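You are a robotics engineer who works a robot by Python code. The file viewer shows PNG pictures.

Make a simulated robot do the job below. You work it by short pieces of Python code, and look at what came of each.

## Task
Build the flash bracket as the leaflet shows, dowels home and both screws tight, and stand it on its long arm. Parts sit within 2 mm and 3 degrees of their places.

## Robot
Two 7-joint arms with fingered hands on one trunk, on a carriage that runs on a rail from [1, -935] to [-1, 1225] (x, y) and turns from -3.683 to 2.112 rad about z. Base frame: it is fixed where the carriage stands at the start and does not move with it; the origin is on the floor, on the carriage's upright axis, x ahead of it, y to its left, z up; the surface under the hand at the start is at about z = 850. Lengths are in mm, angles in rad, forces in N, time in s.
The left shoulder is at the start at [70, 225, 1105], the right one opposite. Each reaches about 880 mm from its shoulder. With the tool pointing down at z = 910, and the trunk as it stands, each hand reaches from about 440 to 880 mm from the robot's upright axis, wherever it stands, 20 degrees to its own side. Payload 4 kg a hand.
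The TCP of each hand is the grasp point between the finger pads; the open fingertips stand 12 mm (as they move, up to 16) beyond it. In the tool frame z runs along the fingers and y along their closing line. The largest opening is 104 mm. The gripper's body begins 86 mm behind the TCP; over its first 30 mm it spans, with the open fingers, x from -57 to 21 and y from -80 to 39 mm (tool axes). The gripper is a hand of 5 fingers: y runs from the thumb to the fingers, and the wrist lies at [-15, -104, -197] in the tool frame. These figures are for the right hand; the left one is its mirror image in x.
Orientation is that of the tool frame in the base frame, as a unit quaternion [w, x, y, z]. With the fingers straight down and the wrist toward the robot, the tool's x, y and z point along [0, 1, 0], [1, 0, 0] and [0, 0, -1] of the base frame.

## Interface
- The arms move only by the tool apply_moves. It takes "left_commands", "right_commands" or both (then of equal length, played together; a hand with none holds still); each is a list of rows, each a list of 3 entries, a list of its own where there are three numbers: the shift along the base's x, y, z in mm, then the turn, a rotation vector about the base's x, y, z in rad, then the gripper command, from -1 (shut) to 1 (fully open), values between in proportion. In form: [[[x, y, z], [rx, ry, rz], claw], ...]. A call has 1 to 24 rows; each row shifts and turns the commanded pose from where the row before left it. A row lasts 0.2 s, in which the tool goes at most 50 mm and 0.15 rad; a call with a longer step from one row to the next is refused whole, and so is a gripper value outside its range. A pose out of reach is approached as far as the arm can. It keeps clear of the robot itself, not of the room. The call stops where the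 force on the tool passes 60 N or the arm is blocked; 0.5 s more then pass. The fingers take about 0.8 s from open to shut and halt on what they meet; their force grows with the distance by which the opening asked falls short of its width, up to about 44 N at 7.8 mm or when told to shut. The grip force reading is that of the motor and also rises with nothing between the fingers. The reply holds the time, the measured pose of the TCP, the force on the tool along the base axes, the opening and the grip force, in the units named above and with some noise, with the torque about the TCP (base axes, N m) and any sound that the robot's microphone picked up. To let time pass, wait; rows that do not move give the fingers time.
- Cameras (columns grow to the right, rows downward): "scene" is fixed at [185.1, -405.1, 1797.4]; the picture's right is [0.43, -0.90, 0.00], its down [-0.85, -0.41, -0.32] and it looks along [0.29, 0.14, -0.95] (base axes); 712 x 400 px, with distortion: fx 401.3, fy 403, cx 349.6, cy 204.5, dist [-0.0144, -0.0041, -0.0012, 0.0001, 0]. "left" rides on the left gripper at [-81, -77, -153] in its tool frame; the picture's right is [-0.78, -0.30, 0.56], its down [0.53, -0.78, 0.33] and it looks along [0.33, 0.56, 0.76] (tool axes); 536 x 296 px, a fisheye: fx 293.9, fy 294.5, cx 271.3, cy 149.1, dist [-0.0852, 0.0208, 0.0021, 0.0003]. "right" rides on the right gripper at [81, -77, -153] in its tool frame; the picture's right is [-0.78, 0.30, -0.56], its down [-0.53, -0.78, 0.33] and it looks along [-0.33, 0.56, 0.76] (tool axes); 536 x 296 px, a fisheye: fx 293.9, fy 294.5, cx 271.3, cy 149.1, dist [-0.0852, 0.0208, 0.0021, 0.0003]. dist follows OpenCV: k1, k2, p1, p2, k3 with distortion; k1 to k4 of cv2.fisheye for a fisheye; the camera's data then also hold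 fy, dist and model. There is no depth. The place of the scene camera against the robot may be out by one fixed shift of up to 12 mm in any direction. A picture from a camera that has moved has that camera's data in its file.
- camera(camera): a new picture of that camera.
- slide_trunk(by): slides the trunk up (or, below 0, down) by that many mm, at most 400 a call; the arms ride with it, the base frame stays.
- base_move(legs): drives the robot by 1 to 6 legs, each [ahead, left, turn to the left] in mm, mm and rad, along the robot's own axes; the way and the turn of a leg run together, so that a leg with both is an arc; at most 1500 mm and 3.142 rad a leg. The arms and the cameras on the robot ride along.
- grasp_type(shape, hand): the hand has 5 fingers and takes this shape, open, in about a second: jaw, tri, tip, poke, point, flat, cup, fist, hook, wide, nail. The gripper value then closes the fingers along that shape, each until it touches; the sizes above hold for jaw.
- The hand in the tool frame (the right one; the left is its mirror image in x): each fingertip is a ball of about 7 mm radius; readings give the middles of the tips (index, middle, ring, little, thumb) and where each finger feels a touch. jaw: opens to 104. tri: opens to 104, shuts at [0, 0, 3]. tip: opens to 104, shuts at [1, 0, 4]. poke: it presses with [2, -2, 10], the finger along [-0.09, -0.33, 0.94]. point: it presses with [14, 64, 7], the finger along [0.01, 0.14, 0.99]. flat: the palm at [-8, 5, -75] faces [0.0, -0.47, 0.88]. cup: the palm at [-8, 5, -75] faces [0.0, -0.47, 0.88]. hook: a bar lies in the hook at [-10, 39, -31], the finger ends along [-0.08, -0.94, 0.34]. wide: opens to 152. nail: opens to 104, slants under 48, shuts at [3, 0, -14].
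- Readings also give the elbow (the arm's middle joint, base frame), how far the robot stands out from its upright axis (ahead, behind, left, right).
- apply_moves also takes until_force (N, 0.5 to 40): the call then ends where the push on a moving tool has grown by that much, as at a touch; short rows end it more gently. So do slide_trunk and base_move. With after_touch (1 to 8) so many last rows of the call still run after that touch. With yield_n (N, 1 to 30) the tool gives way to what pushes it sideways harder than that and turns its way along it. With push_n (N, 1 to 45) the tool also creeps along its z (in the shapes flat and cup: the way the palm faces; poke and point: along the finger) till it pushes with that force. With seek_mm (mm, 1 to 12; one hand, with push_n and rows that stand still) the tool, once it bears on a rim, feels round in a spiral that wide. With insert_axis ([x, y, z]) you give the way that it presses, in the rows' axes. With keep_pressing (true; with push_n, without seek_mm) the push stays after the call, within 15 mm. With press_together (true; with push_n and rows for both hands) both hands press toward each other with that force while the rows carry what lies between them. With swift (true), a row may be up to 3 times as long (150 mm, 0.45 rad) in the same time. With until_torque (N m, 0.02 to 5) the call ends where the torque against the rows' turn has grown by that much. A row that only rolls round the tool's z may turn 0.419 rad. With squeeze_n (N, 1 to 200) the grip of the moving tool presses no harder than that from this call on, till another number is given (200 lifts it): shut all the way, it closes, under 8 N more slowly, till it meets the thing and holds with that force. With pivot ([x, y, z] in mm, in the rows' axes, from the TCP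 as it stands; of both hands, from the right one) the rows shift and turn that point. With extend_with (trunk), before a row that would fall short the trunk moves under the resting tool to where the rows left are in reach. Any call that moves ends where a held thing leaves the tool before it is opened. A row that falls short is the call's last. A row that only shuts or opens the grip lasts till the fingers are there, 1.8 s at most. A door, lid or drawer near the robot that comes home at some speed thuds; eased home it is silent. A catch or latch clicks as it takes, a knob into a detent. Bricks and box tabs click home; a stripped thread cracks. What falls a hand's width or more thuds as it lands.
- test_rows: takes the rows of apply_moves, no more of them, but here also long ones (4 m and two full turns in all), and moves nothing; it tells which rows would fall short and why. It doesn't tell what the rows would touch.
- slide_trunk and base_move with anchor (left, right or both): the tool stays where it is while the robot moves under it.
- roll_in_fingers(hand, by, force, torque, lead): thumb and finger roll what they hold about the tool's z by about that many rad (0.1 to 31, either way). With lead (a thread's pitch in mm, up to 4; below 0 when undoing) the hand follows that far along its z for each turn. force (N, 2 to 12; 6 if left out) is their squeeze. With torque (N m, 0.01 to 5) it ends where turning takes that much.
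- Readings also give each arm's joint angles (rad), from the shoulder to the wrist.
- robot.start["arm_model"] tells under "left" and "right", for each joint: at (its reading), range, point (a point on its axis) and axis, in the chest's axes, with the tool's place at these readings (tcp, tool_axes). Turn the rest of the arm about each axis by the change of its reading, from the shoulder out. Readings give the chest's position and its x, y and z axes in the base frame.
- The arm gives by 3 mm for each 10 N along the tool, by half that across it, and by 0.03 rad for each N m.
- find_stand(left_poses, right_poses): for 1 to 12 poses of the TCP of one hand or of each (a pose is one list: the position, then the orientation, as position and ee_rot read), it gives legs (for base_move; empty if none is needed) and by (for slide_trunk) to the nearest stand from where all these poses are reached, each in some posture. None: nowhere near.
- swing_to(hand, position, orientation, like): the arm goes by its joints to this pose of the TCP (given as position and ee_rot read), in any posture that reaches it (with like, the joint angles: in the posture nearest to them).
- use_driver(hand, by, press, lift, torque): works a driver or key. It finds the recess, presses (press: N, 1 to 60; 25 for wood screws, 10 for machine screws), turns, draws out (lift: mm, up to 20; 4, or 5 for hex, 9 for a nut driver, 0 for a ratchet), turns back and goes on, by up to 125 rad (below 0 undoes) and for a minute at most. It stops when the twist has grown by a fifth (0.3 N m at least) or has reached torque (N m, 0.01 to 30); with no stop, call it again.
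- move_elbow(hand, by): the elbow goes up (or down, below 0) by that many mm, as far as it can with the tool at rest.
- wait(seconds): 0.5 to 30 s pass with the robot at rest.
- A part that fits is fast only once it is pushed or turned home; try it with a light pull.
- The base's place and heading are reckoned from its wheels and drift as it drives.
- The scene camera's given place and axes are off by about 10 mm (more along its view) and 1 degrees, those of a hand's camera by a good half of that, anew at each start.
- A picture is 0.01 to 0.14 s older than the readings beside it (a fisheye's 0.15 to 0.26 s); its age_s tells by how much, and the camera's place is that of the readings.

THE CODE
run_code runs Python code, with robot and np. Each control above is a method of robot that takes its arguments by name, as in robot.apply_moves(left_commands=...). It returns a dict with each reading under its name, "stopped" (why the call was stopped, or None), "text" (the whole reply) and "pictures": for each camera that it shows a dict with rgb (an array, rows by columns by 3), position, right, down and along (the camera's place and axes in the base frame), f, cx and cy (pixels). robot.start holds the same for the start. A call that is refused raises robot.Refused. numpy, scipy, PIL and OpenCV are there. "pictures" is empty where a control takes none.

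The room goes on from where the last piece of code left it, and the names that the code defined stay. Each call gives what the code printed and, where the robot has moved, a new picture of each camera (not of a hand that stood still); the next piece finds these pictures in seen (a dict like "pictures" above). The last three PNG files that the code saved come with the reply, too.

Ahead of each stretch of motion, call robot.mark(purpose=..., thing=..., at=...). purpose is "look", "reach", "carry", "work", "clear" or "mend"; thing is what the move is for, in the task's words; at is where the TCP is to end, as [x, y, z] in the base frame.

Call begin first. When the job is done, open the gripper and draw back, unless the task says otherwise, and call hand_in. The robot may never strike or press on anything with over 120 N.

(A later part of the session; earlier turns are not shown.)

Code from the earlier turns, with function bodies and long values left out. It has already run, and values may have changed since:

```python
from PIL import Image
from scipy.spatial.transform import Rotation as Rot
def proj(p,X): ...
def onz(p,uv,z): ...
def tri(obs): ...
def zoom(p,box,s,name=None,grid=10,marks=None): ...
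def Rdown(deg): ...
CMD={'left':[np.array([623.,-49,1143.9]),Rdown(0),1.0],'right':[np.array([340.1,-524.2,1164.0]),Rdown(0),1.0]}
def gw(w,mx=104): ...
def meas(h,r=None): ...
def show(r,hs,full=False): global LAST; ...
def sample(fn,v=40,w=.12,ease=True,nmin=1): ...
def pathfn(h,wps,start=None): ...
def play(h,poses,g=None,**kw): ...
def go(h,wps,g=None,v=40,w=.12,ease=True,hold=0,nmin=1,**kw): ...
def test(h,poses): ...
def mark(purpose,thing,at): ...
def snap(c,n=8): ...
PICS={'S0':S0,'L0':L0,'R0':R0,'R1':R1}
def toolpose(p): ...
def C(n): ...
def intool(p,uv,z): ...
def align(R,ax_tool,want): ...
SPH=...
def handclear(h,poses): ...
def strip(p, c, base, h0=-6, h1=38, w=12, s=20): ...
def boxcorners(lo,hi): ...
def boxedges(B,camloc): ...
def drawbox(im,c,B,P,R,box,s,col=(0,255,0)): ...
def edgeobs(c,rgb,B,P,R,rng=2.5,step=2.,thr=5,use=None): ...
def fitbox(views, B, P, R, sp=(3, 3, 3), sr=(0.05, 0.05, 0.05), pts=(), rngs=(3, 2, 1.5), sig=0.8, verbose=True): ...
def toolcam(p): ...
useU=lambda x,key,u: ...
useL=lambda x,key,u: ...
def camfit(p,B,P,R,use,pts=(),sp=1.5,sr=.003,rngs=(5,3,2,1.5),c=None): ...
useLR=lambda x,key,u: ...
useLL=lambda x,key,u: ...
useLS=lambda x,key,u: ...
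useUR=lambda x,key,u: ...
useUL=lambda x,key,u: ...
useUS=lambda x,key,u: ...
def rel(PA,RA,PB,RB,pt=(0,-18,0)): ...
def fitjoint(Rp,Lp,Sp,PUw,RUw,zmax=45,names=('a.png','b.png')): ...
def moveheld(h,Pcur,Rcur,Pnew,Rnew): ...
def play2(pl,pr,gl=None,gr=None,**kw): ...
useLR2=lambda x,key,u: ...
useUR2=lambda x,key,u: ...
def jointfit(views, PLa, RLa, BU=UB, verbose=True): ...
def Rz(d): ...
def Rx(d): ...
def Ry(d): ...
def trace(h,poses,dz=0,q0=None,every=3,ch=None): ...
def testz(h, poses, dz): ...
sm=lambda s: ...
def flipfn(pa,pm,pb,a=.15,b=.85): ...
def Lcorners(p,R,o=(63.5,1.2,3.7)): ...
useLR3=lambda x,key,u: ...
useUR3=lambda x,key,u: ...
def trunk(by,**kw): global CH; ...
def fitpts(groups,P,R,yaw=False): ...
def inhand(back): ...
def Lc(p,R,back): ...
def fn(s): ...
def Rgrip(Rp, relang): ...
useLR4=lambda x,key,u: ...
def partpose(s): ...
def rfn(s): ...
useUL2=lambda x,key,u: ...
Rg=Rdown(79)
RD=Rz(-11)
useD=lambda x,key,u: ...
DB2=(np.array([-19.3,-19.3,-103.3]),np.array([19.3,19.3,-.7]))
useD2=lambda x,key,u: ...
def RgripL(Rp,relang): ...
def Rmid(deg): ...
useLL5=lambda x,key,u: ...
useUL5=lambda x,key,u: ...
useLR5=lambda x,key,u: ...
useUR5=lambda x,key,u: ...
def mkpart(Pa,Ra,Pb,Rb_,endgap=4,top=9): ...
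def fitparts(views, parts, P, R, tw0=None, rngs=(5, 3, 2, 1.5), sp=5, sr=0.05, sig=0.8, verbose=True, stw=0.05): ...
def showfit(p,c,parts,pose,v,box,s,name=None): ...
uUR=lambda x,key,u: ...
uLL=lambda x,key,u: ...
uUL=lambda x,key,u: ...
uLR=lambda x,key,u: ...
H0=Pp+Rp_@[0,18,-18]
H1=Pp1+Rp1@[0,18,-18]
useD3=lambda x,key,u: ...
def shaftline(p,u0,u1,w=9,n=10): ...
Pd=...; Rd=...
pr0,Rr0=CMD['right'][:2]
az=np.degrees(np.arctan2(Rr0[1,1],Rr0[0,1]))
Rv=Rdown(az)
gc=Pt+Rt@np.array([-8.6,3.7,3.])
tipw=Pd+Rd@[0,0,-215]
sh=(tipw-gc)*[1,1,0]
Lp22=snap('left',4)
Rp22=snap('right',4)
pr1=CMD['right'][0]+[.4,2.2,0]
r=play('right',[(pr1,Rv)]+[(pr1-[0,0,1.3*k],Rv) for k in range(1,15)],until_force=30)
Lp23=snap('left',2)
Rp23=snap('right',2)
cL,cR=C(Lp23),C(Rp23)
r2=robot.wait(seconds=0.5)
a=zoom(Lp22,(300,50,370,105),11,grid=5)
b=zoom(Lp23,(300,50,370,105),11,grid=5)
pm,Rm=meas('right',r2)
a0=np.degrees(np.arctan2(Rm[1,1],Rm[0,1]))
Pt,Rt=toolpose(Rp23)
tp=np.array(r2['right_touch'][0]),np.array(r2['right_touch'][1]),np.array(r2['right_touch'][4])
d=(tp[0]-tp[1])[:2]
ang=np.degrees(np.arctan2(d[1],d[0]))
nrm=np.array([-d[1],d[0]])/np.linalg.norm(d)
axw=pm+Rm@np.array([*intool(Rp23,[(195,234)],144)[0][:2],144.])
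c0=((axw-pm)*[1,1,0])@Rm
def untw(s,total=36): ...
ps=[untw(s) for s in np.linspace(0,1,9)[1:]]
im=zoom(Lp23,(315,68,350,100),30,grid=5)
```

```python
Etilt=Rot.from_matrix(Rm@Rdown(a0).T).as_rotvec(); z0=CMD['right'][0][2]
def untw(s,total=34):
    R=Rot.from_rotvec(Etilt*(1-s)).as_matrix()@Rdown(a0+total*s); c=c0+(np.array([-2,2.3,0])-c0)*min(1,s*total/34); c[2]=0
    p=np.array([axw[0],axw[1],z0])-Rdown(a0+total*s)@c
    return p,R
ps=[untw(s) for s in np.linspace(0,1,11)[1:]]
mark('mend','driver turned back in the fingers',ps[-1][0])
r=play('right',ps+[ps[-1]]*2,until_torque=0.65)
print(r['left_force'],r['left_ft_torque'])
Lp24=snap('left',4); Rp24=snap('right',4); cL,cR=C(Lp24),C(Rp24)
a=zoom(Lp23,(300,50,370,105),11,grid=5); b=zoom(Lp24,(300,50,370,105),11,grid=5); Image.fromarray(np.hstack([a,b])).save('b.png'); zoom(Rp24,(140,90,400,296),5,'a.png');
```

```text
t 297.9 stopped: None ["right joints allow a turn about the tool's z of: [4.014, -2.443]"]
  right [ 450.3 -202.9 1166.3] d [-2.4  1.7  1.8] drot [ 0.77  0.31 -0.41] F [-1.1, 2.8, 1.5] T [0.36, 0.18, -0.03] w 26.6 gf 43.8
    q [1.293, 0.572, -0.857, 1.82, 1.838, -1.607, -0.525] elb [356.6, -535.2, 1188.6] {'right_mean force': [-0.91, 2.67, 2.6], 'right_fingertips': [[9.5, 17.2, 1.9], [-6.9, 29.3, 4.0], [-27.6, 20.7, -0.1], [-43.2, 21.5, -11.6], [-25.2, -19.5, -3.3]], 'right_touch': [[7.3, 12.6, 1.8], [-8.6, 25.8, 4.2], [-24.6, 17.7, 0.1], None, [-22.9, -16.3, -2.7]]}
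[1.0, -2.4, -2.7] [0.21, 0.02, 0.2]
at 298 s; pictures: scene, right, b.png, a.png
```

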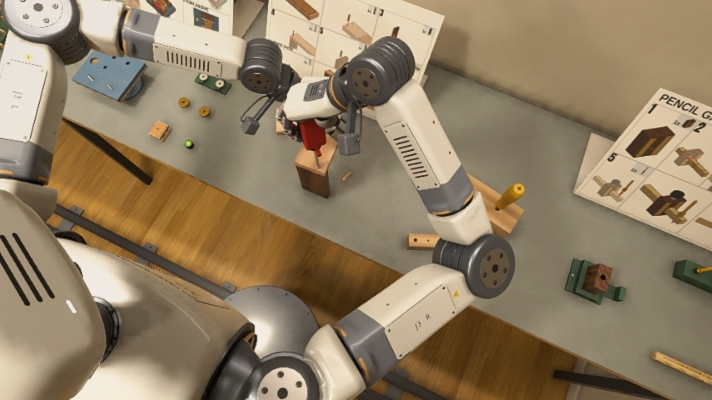

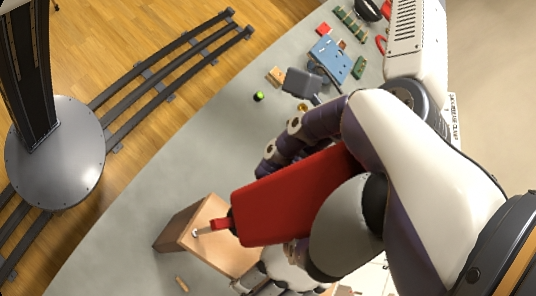

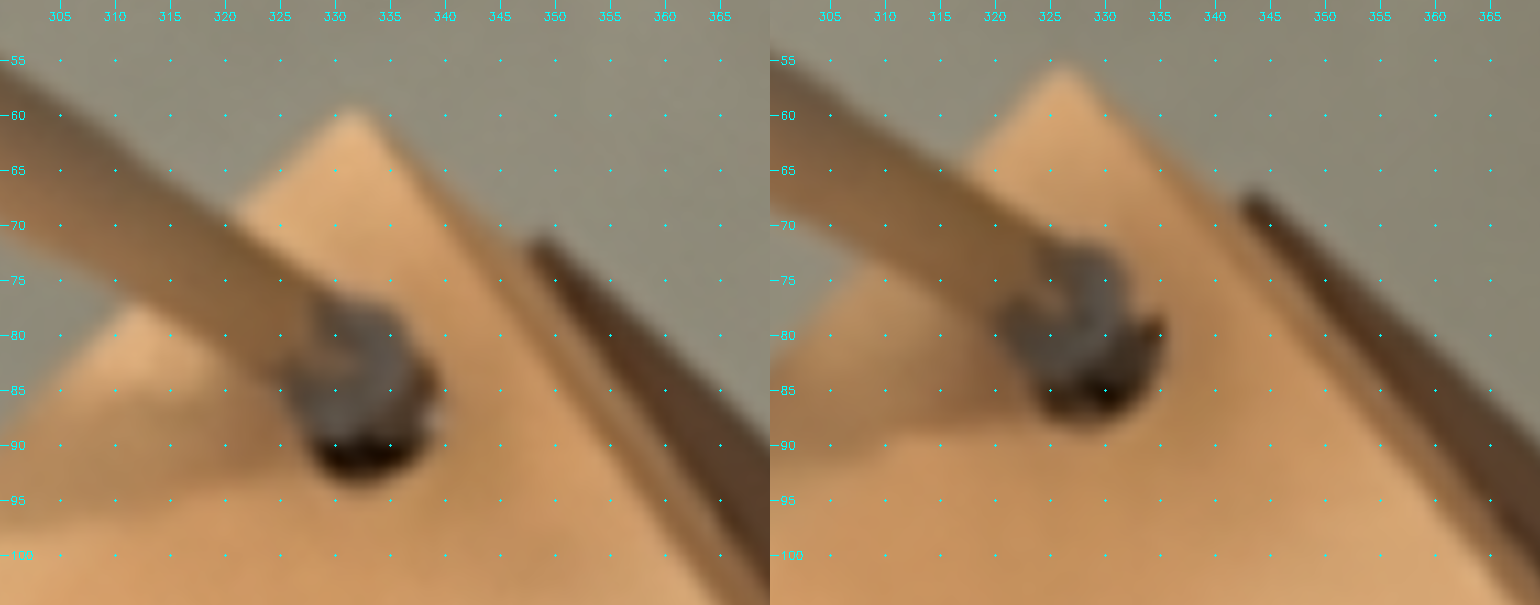

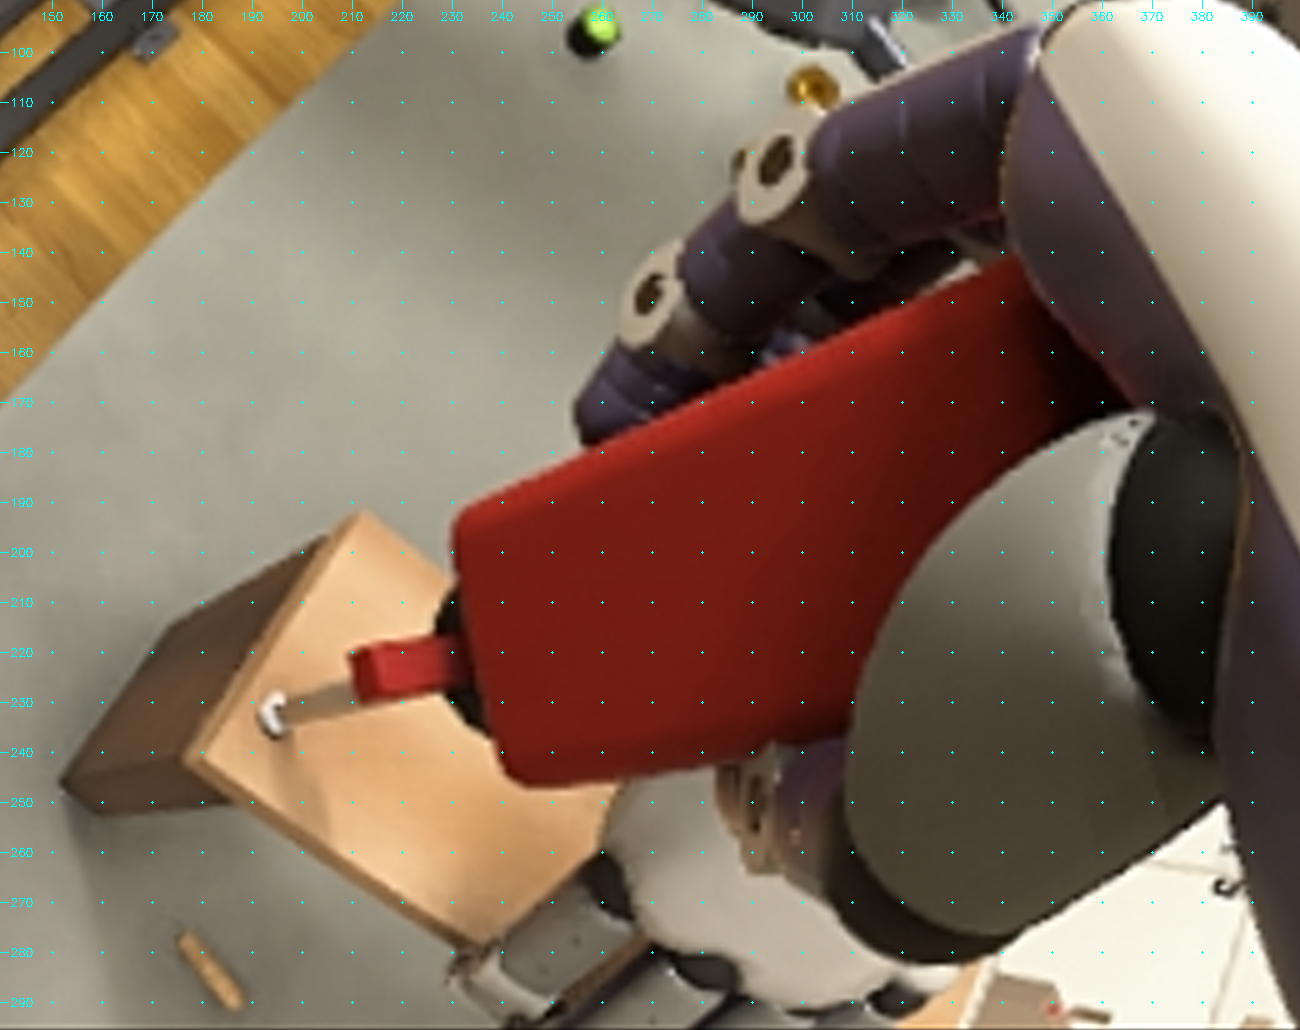

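```python
p0,R0=CMD['right'][:2]
r=play('right',[(p0+[0,0,.8],R0)]*5,g=-1.0,squeeze_n=14)
Rp25=snap('right',1)
zoom(Rp25,(140,90,400,296),5,'a.png');
```

```text
t 299.4 stopped: None ["right joints allow a turn about the tool's z of: [4.014, -2.443]"]
  right [ 451.4 -204.9 1167.2] d [-1.3 -0.3  1.9] drot [ 0.56  0.18 -0.05] F [0.1, 2.0, 3.8] T [0.25, 0.07, 0.28] w 33.0 gf 14.1
    q [1.299, 0.571, -0.859, 1.819, 1.84, -1.614, -0.531] elb [356.9, -534.9, 1186.0] {'right_mean force': [-1.3, 1.85, 2.7], 'right_fingertips': [[6.0, 18.9, 2.8], [-7.7, 28.4, 5.0], [-27.4, 19.7, 0.1], [-43.2, 21.5, -11.6], [-21.8, -22.8, -1.2]], 'right_touch': [[4.6, 16.3, 2.7], [-10.2, 25.1, 5.0], [-25.1, 17.6, 0.4], None, [-19.5, -19.2, -1.2]]}
at 299 s; pictures: scene, right, a.png
```

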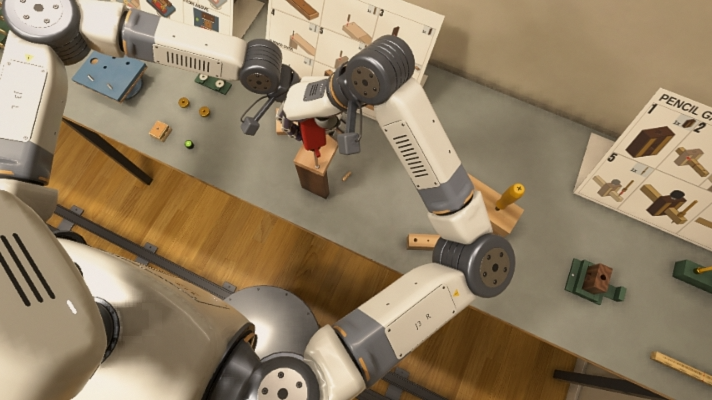

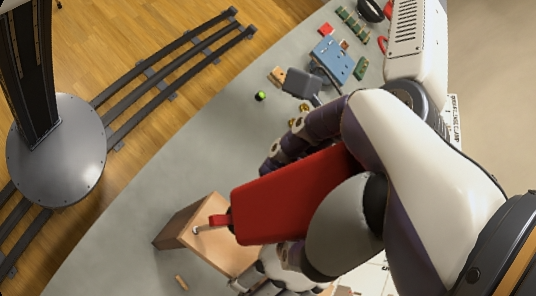

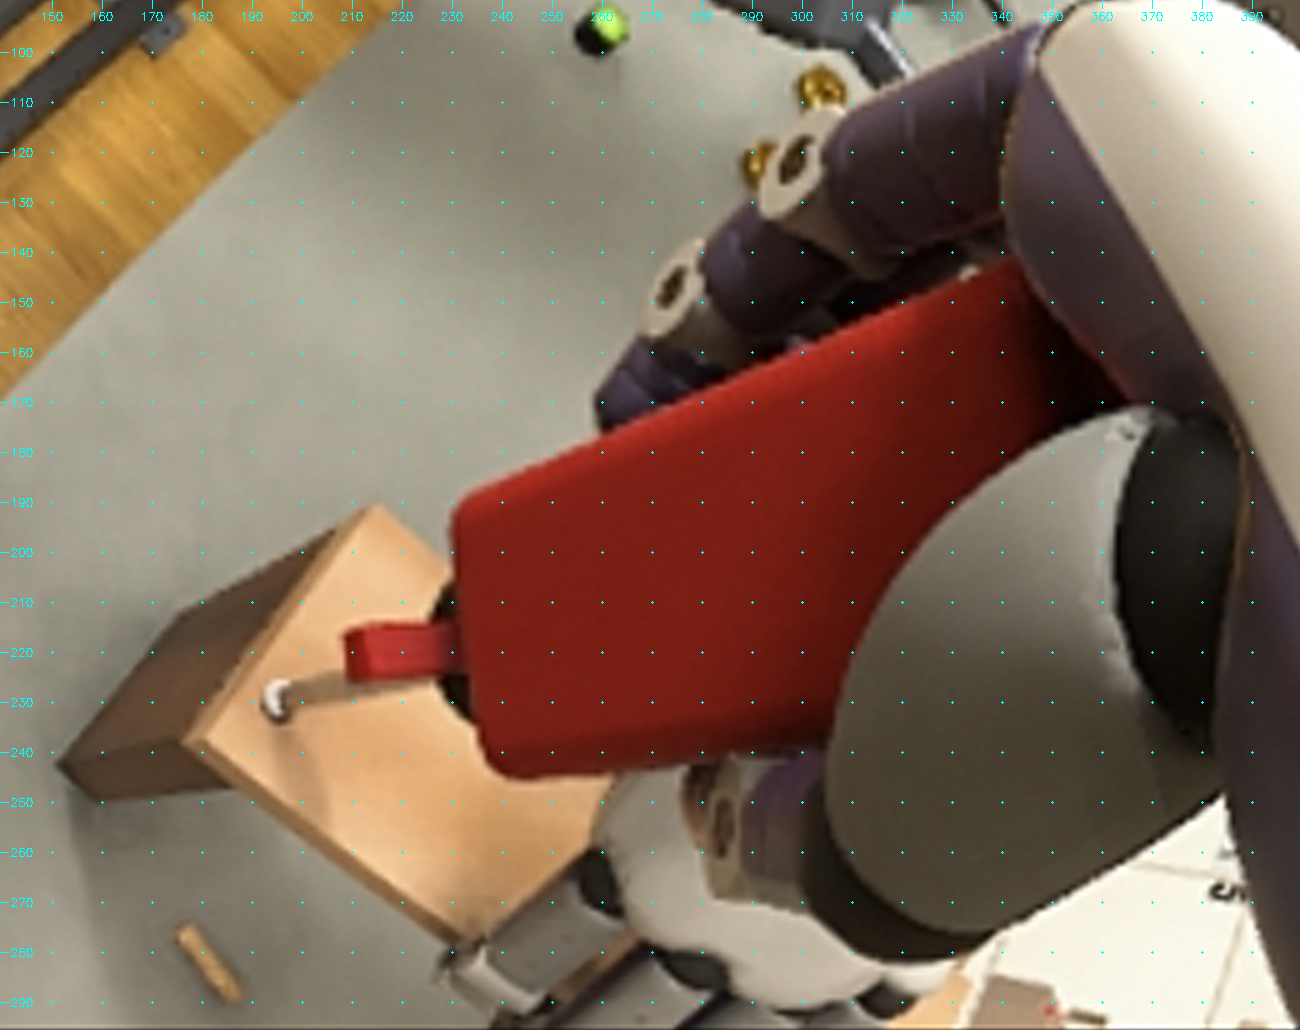

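```python
p0,R0=CMD['right'][:2]
r=play('right',[(p0+[0,0,3.0*k],R0) for k in (1,2,3,4,5)]+[(p0+[0,0,15],R0)]*2,g=-1.0)
Rp25=snap('right',4); Lp25=snap('left',8); cL,cR=C(Lp25),C(Rp25)
zoom(Rp25,(140,90,400,296),5,'a.png'); im=zoom(Lp25,(300,50,370,105),18,grid=5); Image.fromarray((255*(im/255.)**.7).astype(np.uint8)).save('b.png'); print(r['left_force'],r['left_ft_torque'])
```

```text
t 301.0 stopped: None ["right joints allow a turn about the tool's z of: [4.014, -2.443]"]
  right [ 452.8 -204.1 1180.5] d [0.1 0.5 0.2] drot [ 0.    0.   -0.52] F [-0.1, -0.3, -3.0] T [-0.01, 0.03, 0.0] w 31.8 gf 14.0
    q [1.328, 0.564, -0.852, 1.806, 1.85, -1.635, -0.508] elb [357.9, -535.7, 1193.2] {'right_mean force': [-0.38, 0.17, -3.01], 'right_fingertips': [[8.7, 21.1, 3.8], [-7.7, 28.4, 5.0], [-27.4, 20.3, 1.5], [-43.2, 21.5, -11.6], [-18.3, -24.5, -0.4]], 'right_touch': [[6.2, 17.1, 4.2], [-9.6, 24.9, 5.5], [-24.0, 17.8, -0.2], None, [-15.6, -19.2, 0.2]]}
[-0.1, -0.4, -1.9] [-0.06, 0.02, 0.07]
at 301 s; pictures: scene, right, a.png, b.png
```

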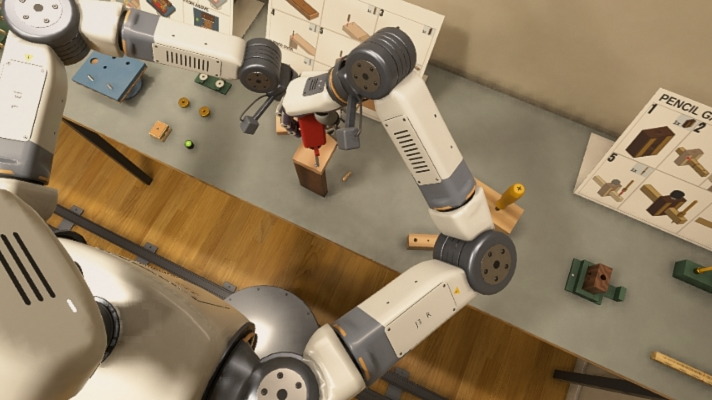

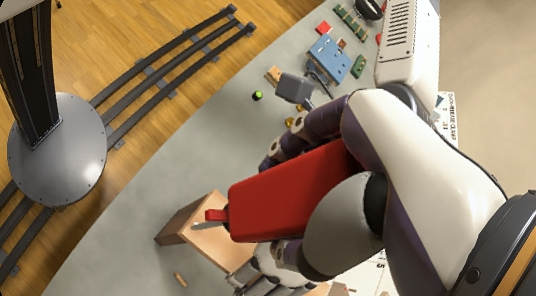

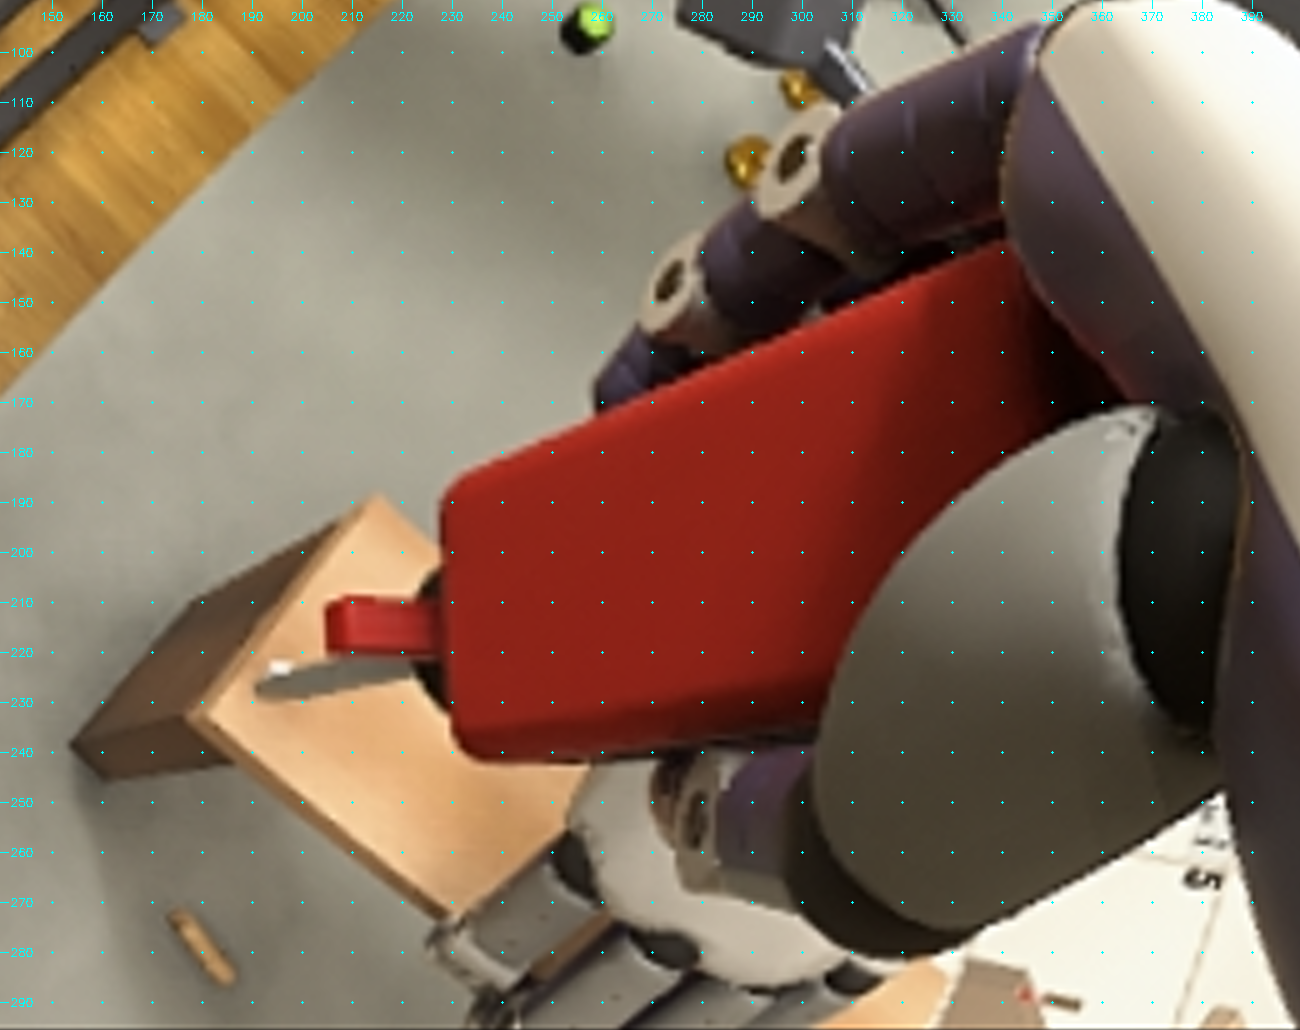

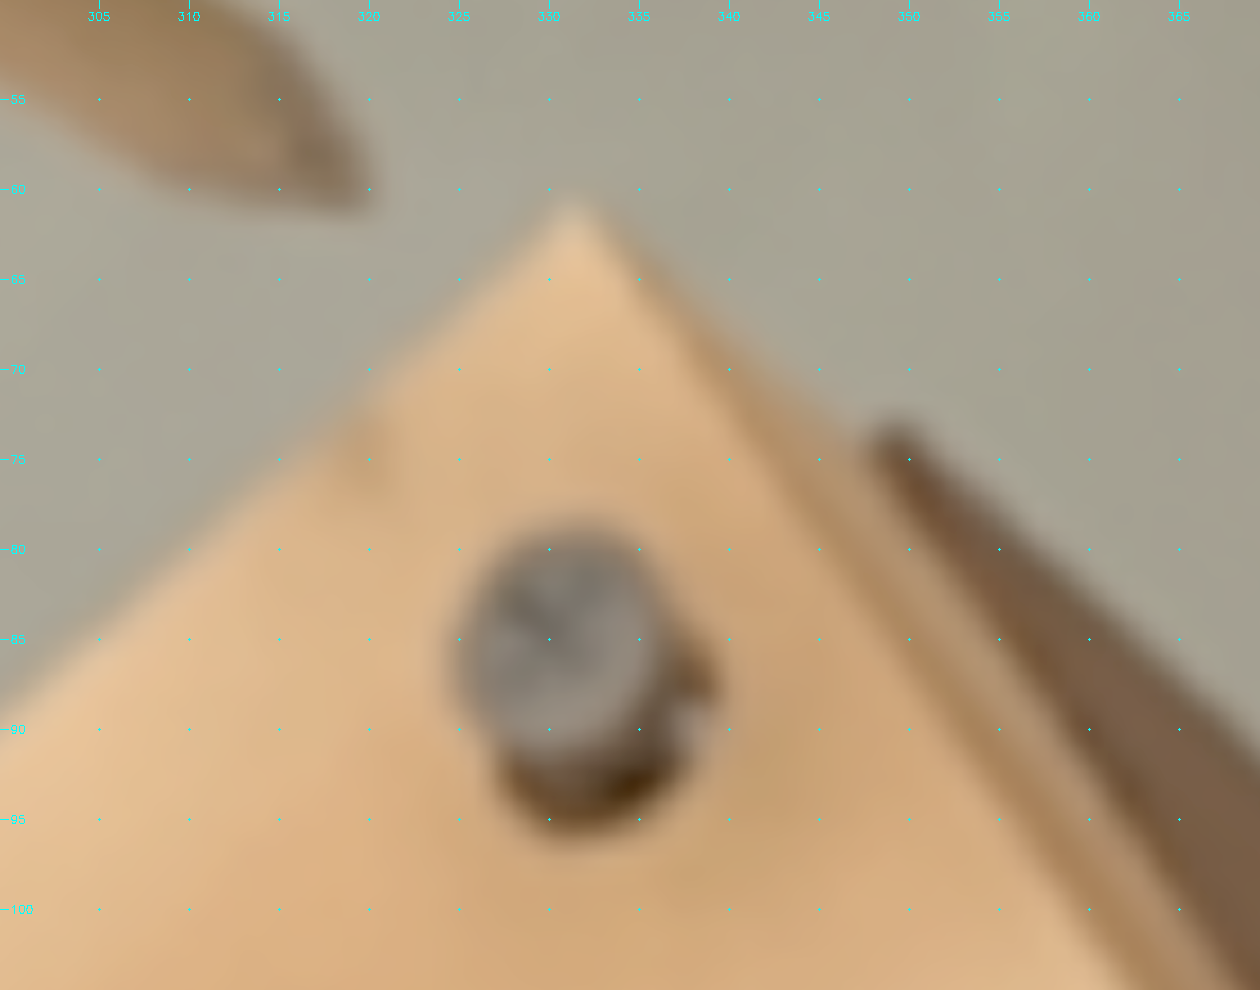

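```python
PICS['L71']=Lp25; PICS['R71']=Rp25
Pt,Rt=toolpose(Rp25)
T,e=tri([(cL,(320,60.7)),(cR,(190.7,227.7))]); print(T,e,(T-Pt)@Rt)
tc=toolcam(Rp25)
def fitdriver(p,tipuv,roll,top0,tipz=149.,use=None):
    tc=toolcam(p); tip=intool(p,[tipuv],tipz)[0]; ax=(np.array(top0,float)-tip); ax/=np.linalg.norm(ax)
    R0=align(Rot.from_rotvec([0,0,np.radians(roll)]).as_matrix()@Rg.T@RD,[0,0,1],ax); P0=tip+ax*218
    P,R=fitbox([(tc,p['rgb'],use or useD3)],DB2,P0,R0,sp=(5,5,1.0),sr=(.1,.1,.2),pts=[(tc,(0,0,-218),tipuv,.3)],rngs=(6,4,3,2))
    print('top',P.round(1),'tip',(P+R@[0,0,-218]).round(1),'at grip',(P+R@[0,0,-72]).round(1),'rot',np.degrees(Rot.from_matrix(R@(Rg.T@RD).T).as_rotvec()).round(1))
    box=(170,90,400,296); im=zoom(p,box,5); drawbox(im,tc,DB2,P,R,box,5); Image.fromarray(im).save('a.png'); return P,R
PDt,RDt=fitdriver(Rp25,(190.7,227.7),-27,(-12,3,-68))
print('lean in room',np.degrees((Rt@RDt[:,2])[:2]))
sl_=shaftline(Lp25,(250,17),(300,47),w=11,n=6); print([(u.round(1),round(w,1)) for u,w in sl_]); print(proj(cL,T+np.outer([15,30,45],Rt@RDt[:,2])))
```

```text
[ 451.737 -211.213 1032.042] [array([-0.4,  0.3]), array([-0.2, -0.1])] [  1.637  -3.476 149.305]
fit d [-1.17 -0.19 -0.35] deg [-0.07  0.33 -1.02] sd [0.46 0.72 0.93 0.18 0.16 1.11] [(59, 0.26)]
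top [-13.2   2.8 -68.8] tip [  1.4  -3.8 148.6] at grip [-8.4  0.6  3. ] rot [  0.8   4.2 -28. ]
lean in room [3.5   2.466]
[(array([249.5,  17.8]), np.float64(20.0)), (array([258.5,  25.5]), np.float64(14.8)), (array([268.8,  31. ]), np.float64(15.0)), (array([279.4,  36. ]), np.float64(12.8)), (array([289.4,  42. ]), np.float64(12.8)), (array([299.4,  48. ]), np.float64(10.5))]
[[301.975  50.396]
 [281.601  38.797]
 [258.253  26.238]]
at 301 s; pictures: a.png
```

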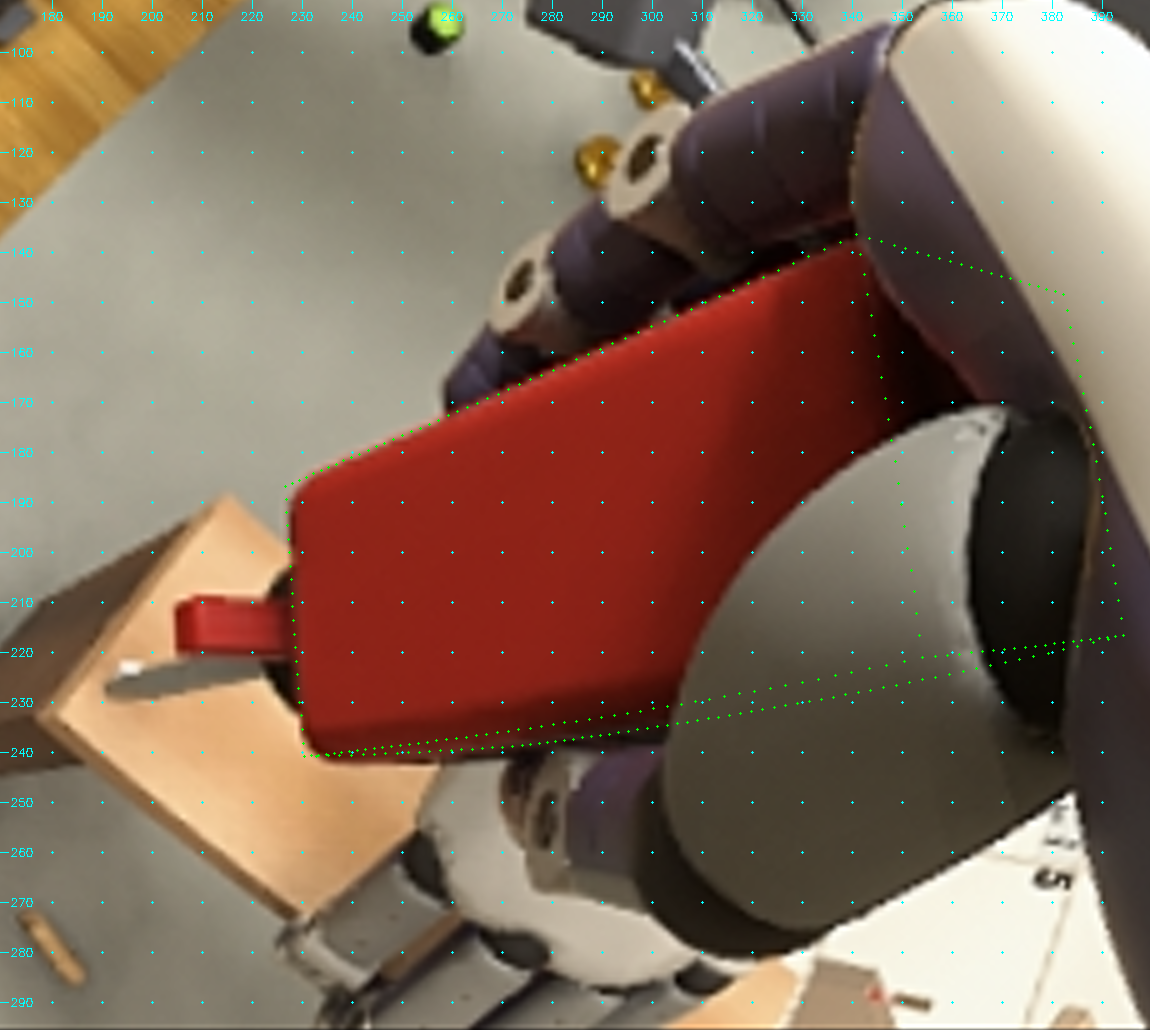

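```python
RDw=Rz(-15); RtB=RDw@RDt.T; tipt=np.array([1.5,-3.6,149.])
HBk=np.array([591.5,-523.5,919.]); pB=HBk+[0,0,9]-RtB@tipt-[.5,-.3,-.8]
p0,R0=CMD['right'][:2]
wps=[(p0+[8,-70,8],R0),(np.array([555,-470,1135.]),RtB),(pB+[0,0,14],RtB),(pB,RtB)]
ps=sample(pathfn('right',wps),36,.12); print(len(ps),min((p+R@tipt)[2] for p,R in ps[:4])); 
print([(p+R@tipt).round(0) for p,R in ps[::2]])
mark('mend','red driver to its block, for a new grip',pB)
r=play('right',ps,g=-1.0,squeeze_n=18)
Rp26=snap('right',5); Sp26=snap('scene',4); cR,cS=C(Rp26),C(Sp26); Pt,Rt=toolpose(Rp26); T=Pt+Rt@tipt
a=zoom(Rp26,(170,205,225,250),14,grid=5,marks=proj(cR,[T,HBk])); b=zoom(Sp26,(440,160,495,205),14,grid=5,marks=proj(cS,[T,HBk])); Image.fromarray(np.hstack([a,b])).save('b.png')
```

```text
15 1033.7039118772093
[array([ 453., -223., 1034.]), array([ 462., -285., 1039.]), array([ 479., -336., 1035.]), array([ 502., -380., 1025.]), array([ 529., -423., 1009.]), array([ 557., -466.,  990.]), array([ 586., -515.,  960.]), array([ 591., -523.,  929.])]
t 304.4 stopped: None ["right joints allow a turn about the tool's z of: [3.491, -2.269]"]
  right [ 584.2 -517.  1078.2] d [0.  1.  0.6] drot [-0.06  0.37 -0.2 ] F [-1.4, -0.8, -3.3] T [0.02, 0.04, 0.02] w 32.3 gf 17.9
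    q [0.991, 1.126, -0.717, 1.555, 1.602, -1.265, -0.552] elb [211.6, -666.7, 1185.0] {'right_fingertips': [[7.9, 19.7, 3.8], [-7.7, 28.4, 5.0], [-27.4, 20.3, 1.5], [-43.2, 21.5, -11.6], [-18.6, -23.1, -0.2]], 'right_touch': [[6.1, 15.8, 2.3], [-10.2, 25.0, 5.5], [-23.7, 18.3, 1.6], None, [-16.7, -18.5, -0.3]]}
at 304 s; pictures: scene, right, b.png
```

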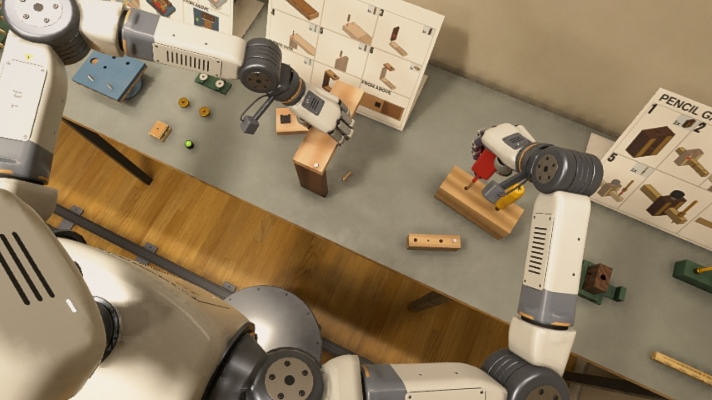

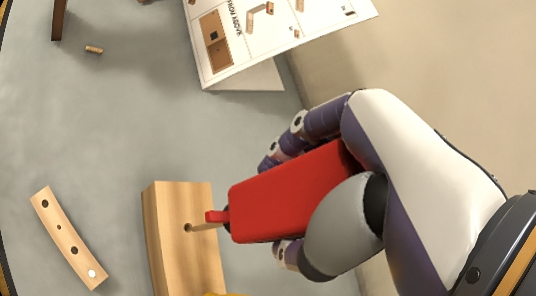

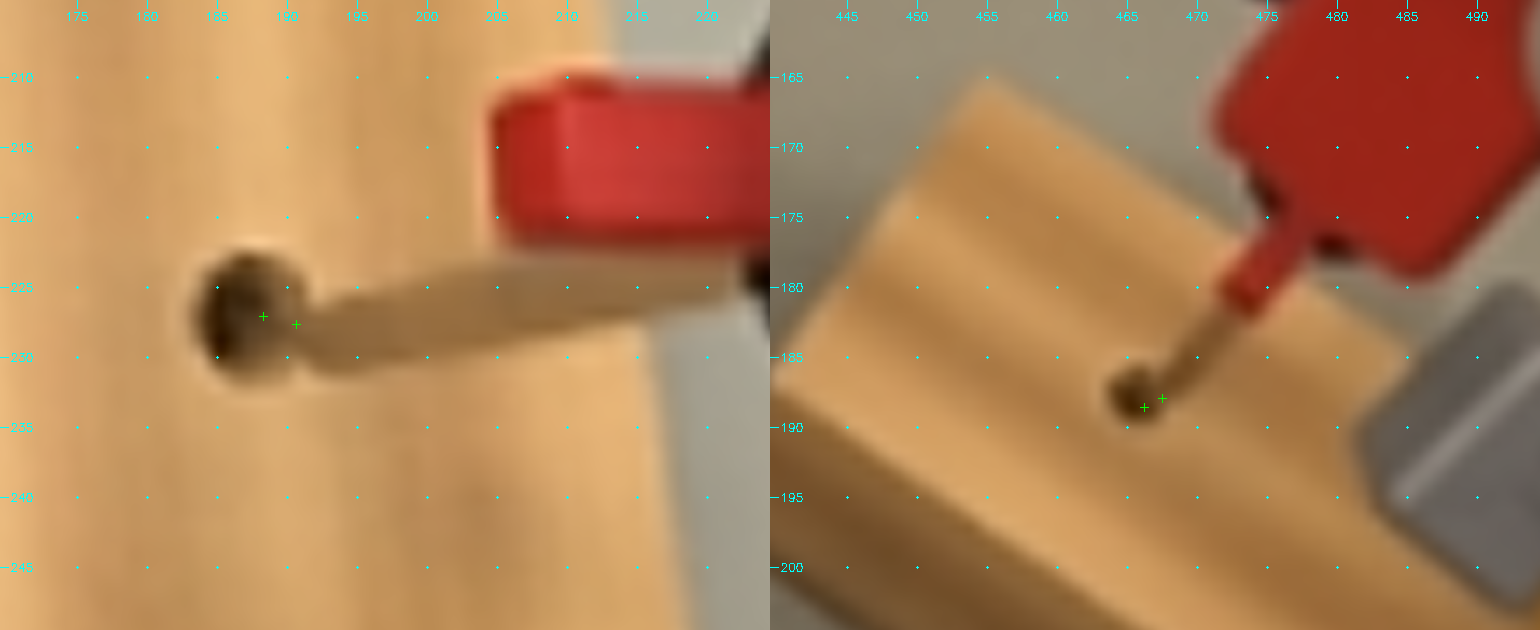

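```python
tipt=intool(Rp26,[(190.3,228.8)],149)[0]; T=Pt+Rt@tipt; Hh=onz(cR,[(187.3,227.1)],919)[0]; print(tipt,T,Hh)
HBk=Hh.copy(); d=(Hh-T)*[1,1,0]; pB=CMD['right'][0]+d
mark('mend','red driver into its block',pB-[0,0,72])
r=play('right',[(pB-[0,0,2],RtB)]+[(pB-[0,0,2+5*k],RtB) for k in range(1,16)],until_force=5)
Rp27=snap('right',3); zoom(Rp27,(170,90,400,296),4,'a.png');
```

```text
[  1.374  -4.899 149.   ] [ 589.522 -525.635  927.766] [ 590.323 -523.218  919.   ]
t 306.3 stopped: stopped in row 7 (right hand): the force on the tool changed by as much as was asked; the commanded pose now lies on the row's line, as far along as the tool got ["right joints allow a turn about the tool's z of: [3.316, -2.443]", "stopped in row 7 (right hand): the force on the tool changed by as much as was asked; the commanded pose now lies on the row's line, as far along as the tool got"]
  right [ 587.5 -514.7 1055.1] d [ 2.5  0.9 54.5] drot [-0.06  0.37 -0.2 ] F [-0.3, 1.0, -4.0] T [0.06, 0.06, 0.02] w 33.2 gf 17.8
    q [0.948, 1.121, -0.723, 1.557, 1.59, -1.222, -0.562] elb [208.1, -666.3, 1170.8] {'right_fingertips': [[7.9, 19.7, 3.8], [-7.7, 28.4, 5.0], [-27.4, 20.3, 1.5], [-43.2, 21.5, -11.6], [-20.6, -22.7, -0.9]], 'right_touch': [[5.9, 16.2, 3.7], [-9.8, 25.1, 4.5], [-23.0, 17.4, 0.5], None, [-16.6, -19.3, -1.3]]}
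at 307 s; pictures: scene, right, a.png
```

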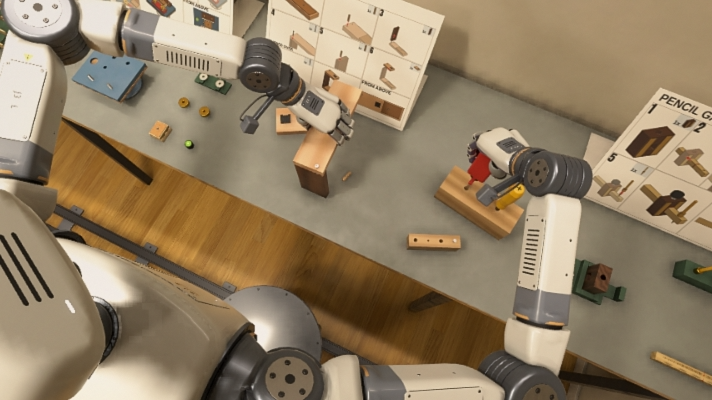

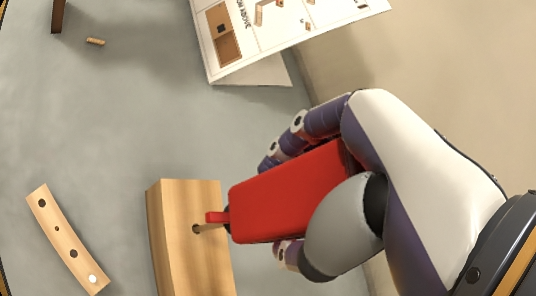

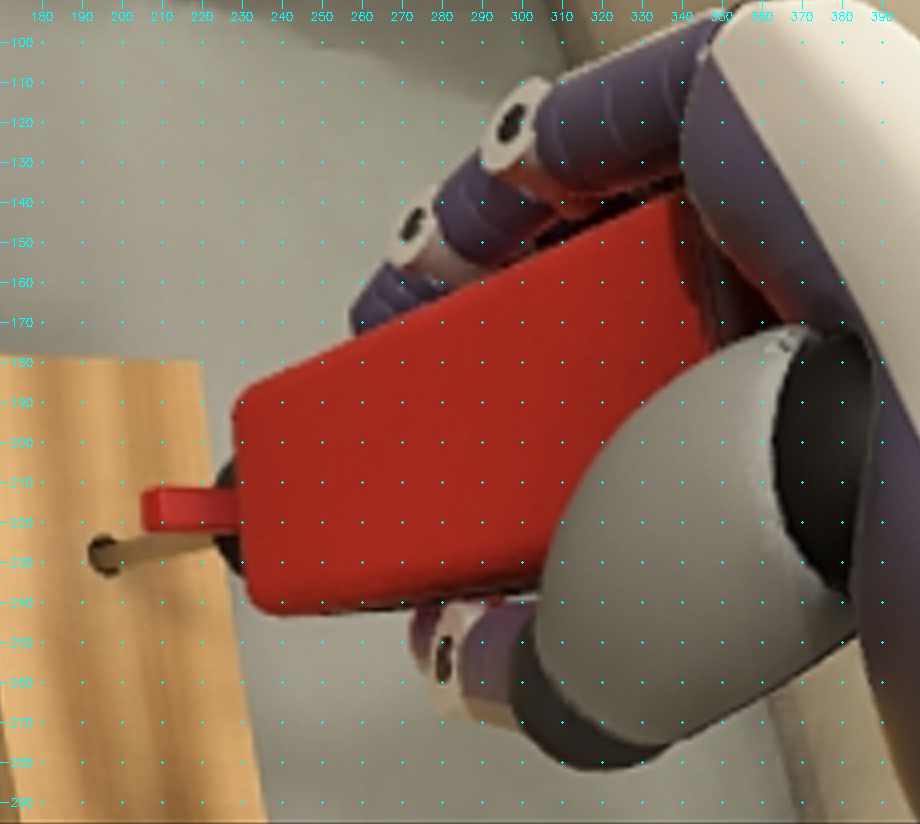

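```python
pm,Rm=meas('right',r); CMD['right'][0]=pm-[.3,.8,0]
p0=CMD['right'][0]+[-1,0,0]
r=play('right',[(p0-[0,0,4.5*k],RtB) for k in range(1,13)],until_force=7)
Rp27=snap('right',3); zoom(Rp27,(170,90,400,296),4,'a.png');
```

```text
t 309.3 stopped: None ["right joints allow a turn about the tool's z of: [3.316, -2.443]"]
  right [ 584.6 -514.8 1003. ] d [-1.6  0.7  1.9] drot [ 0.03 -0.03 -0.19] F [1.8, -0.5, -1.4] T [0.05, -0.11, 0.02] w 33.4 gf 17.4
    q [0.834, 1.121, -0.731, 1.552, 1.58, -1.105, -0.613] elb [200.1, -667.2, 1156.4] {'right_fingertips': [[7.9, 19.7, 3.8], [-7.7, 28.4, 5.0], [-27.8, 21.4, 0.9], [-43.2, 21.5, -11.6], [-20.6, -22.7, -0.9]], 'right_touch': [[6.5, 17.3, 2.4], [-10.7, 24.8, 4.9], [-23.9, 18.7, 1.1], None, [-17.0, -17.4, -1.6]]}
at 309 s; pictures: scene, right, a.png
```

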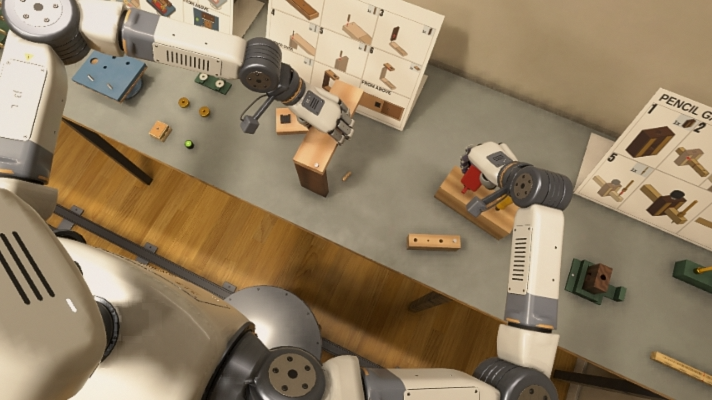

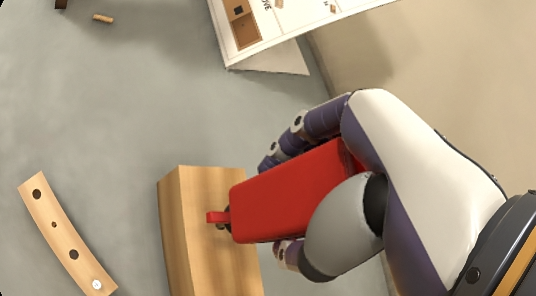

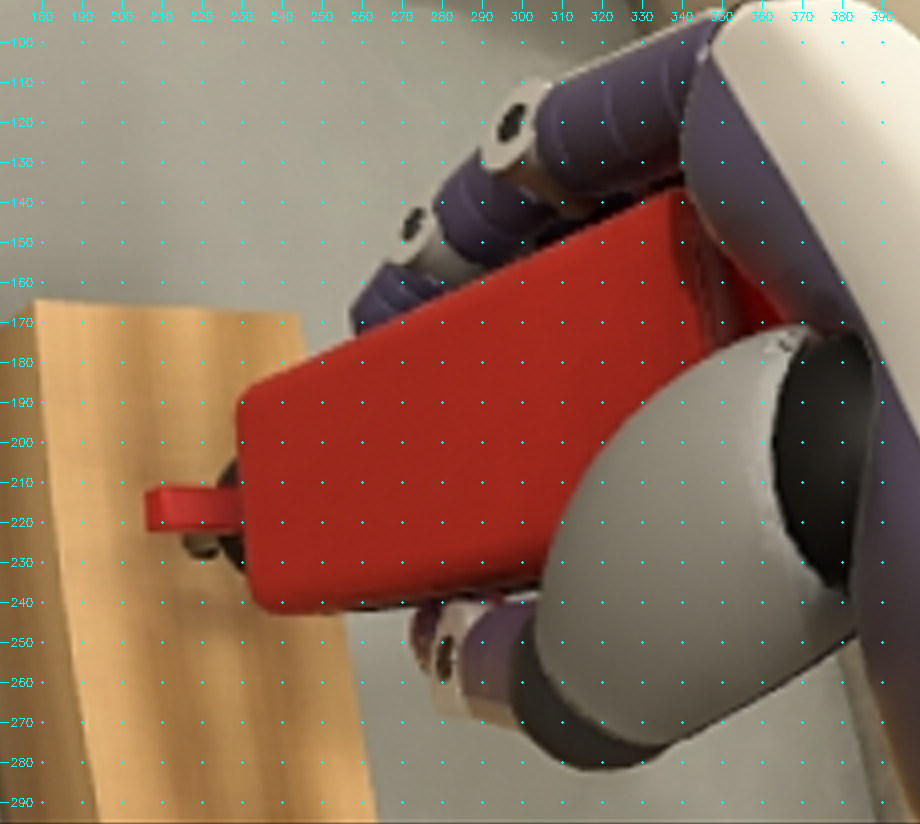

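```python
p0=CMD['right'][0].copy(); Rg2=Rdown(75)
pG2=np.array([590.5,-523,1009.])-Rg2@np.array([-11,2.5,0])-[.3,.3,0]
poses=[(p0,RtB),(p0+[0,0,2],RtB)]+sample(pathfn('right',[(pG2,Rg2)],start=(p0+[0,0,5],RtB)),10,.11)
mark('mend','red driver, gripped anew',pG2)
r=play('right',poses,g=gw(74))
Rp28=snap('right',4); Sp28=snap('scene',3); cR=C(Rp28); Pt,Rt=toolpose(Rp28)
useD4=lambda x,key,u: u[0]<322 and u[1]<245 and (key in ((2,0,1),(1,0,0),(0,0,0)) or (key==(2,1,0) and u[0]<285))
Pd,Rd=fitbox([(cR,Rp28['rgb'],useD4)],DB2,np.array([590.5,-523,1074]),RDw,sp=(3,3,.7),sr=(.03,.03,.1),pts=[(cR,(0,0,-155),proj(cR,HBk)[0],1.5)],rngs=(7,4,3,2))
print('grip centre in tool',(Pd+Rd@[0,0,-72]-Pt)@Rt,'top',(Pd-Pt)@Rt,'rot',np.degrees(Rot.from_matrix(Rd@RDw.T).as_rotvec()))
box=(170,90,400,296); im=zoom(Rp28,box,5); drawbox(im,cR,DB2,Pd,Rd,box,5); Image.fromarray(im).save('a.png')
```

```text
t 312.3 stopped: None ["right joints allow a turn about the tool's z of: [4.014, -1.745]"]
  right [ 577.4 -522.7 1010.9] d [-1.5  0.2  1.9] drot [-0.1   0.13 -0.63] F [-0.6, 1.4, 0.0] T [-0.01, 0.01, 0.0] w 71.0 gf 0.1
    q [0.984, 0.97, -0.737, 1.243, 1.752, -1.513, -1.162] elb [248.0, -637.8, 1154.7] {'right_fingertips': [[5.9, 43.5, 3.5], [-10.7, 43.9, 3.9], [-27.6, 44.7, -0.2], [-42.7, 46.6, -13.5], [-1.7, -45.6, 3.4]]}
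fit d [-0.73  1.05 -0.28] deg [-0.79 -0.61  1.63] sd [1.26 1.06 0.67 0.61 0.74 0.94] [(74, 0.19)]
grip centre in tool [-13.323   4.272   9.102] top [-12.226   4.925 -62.887] rot [-0.791 -0.613  1.63 ]
at 312 s; pictures: scene, right, a.png
```

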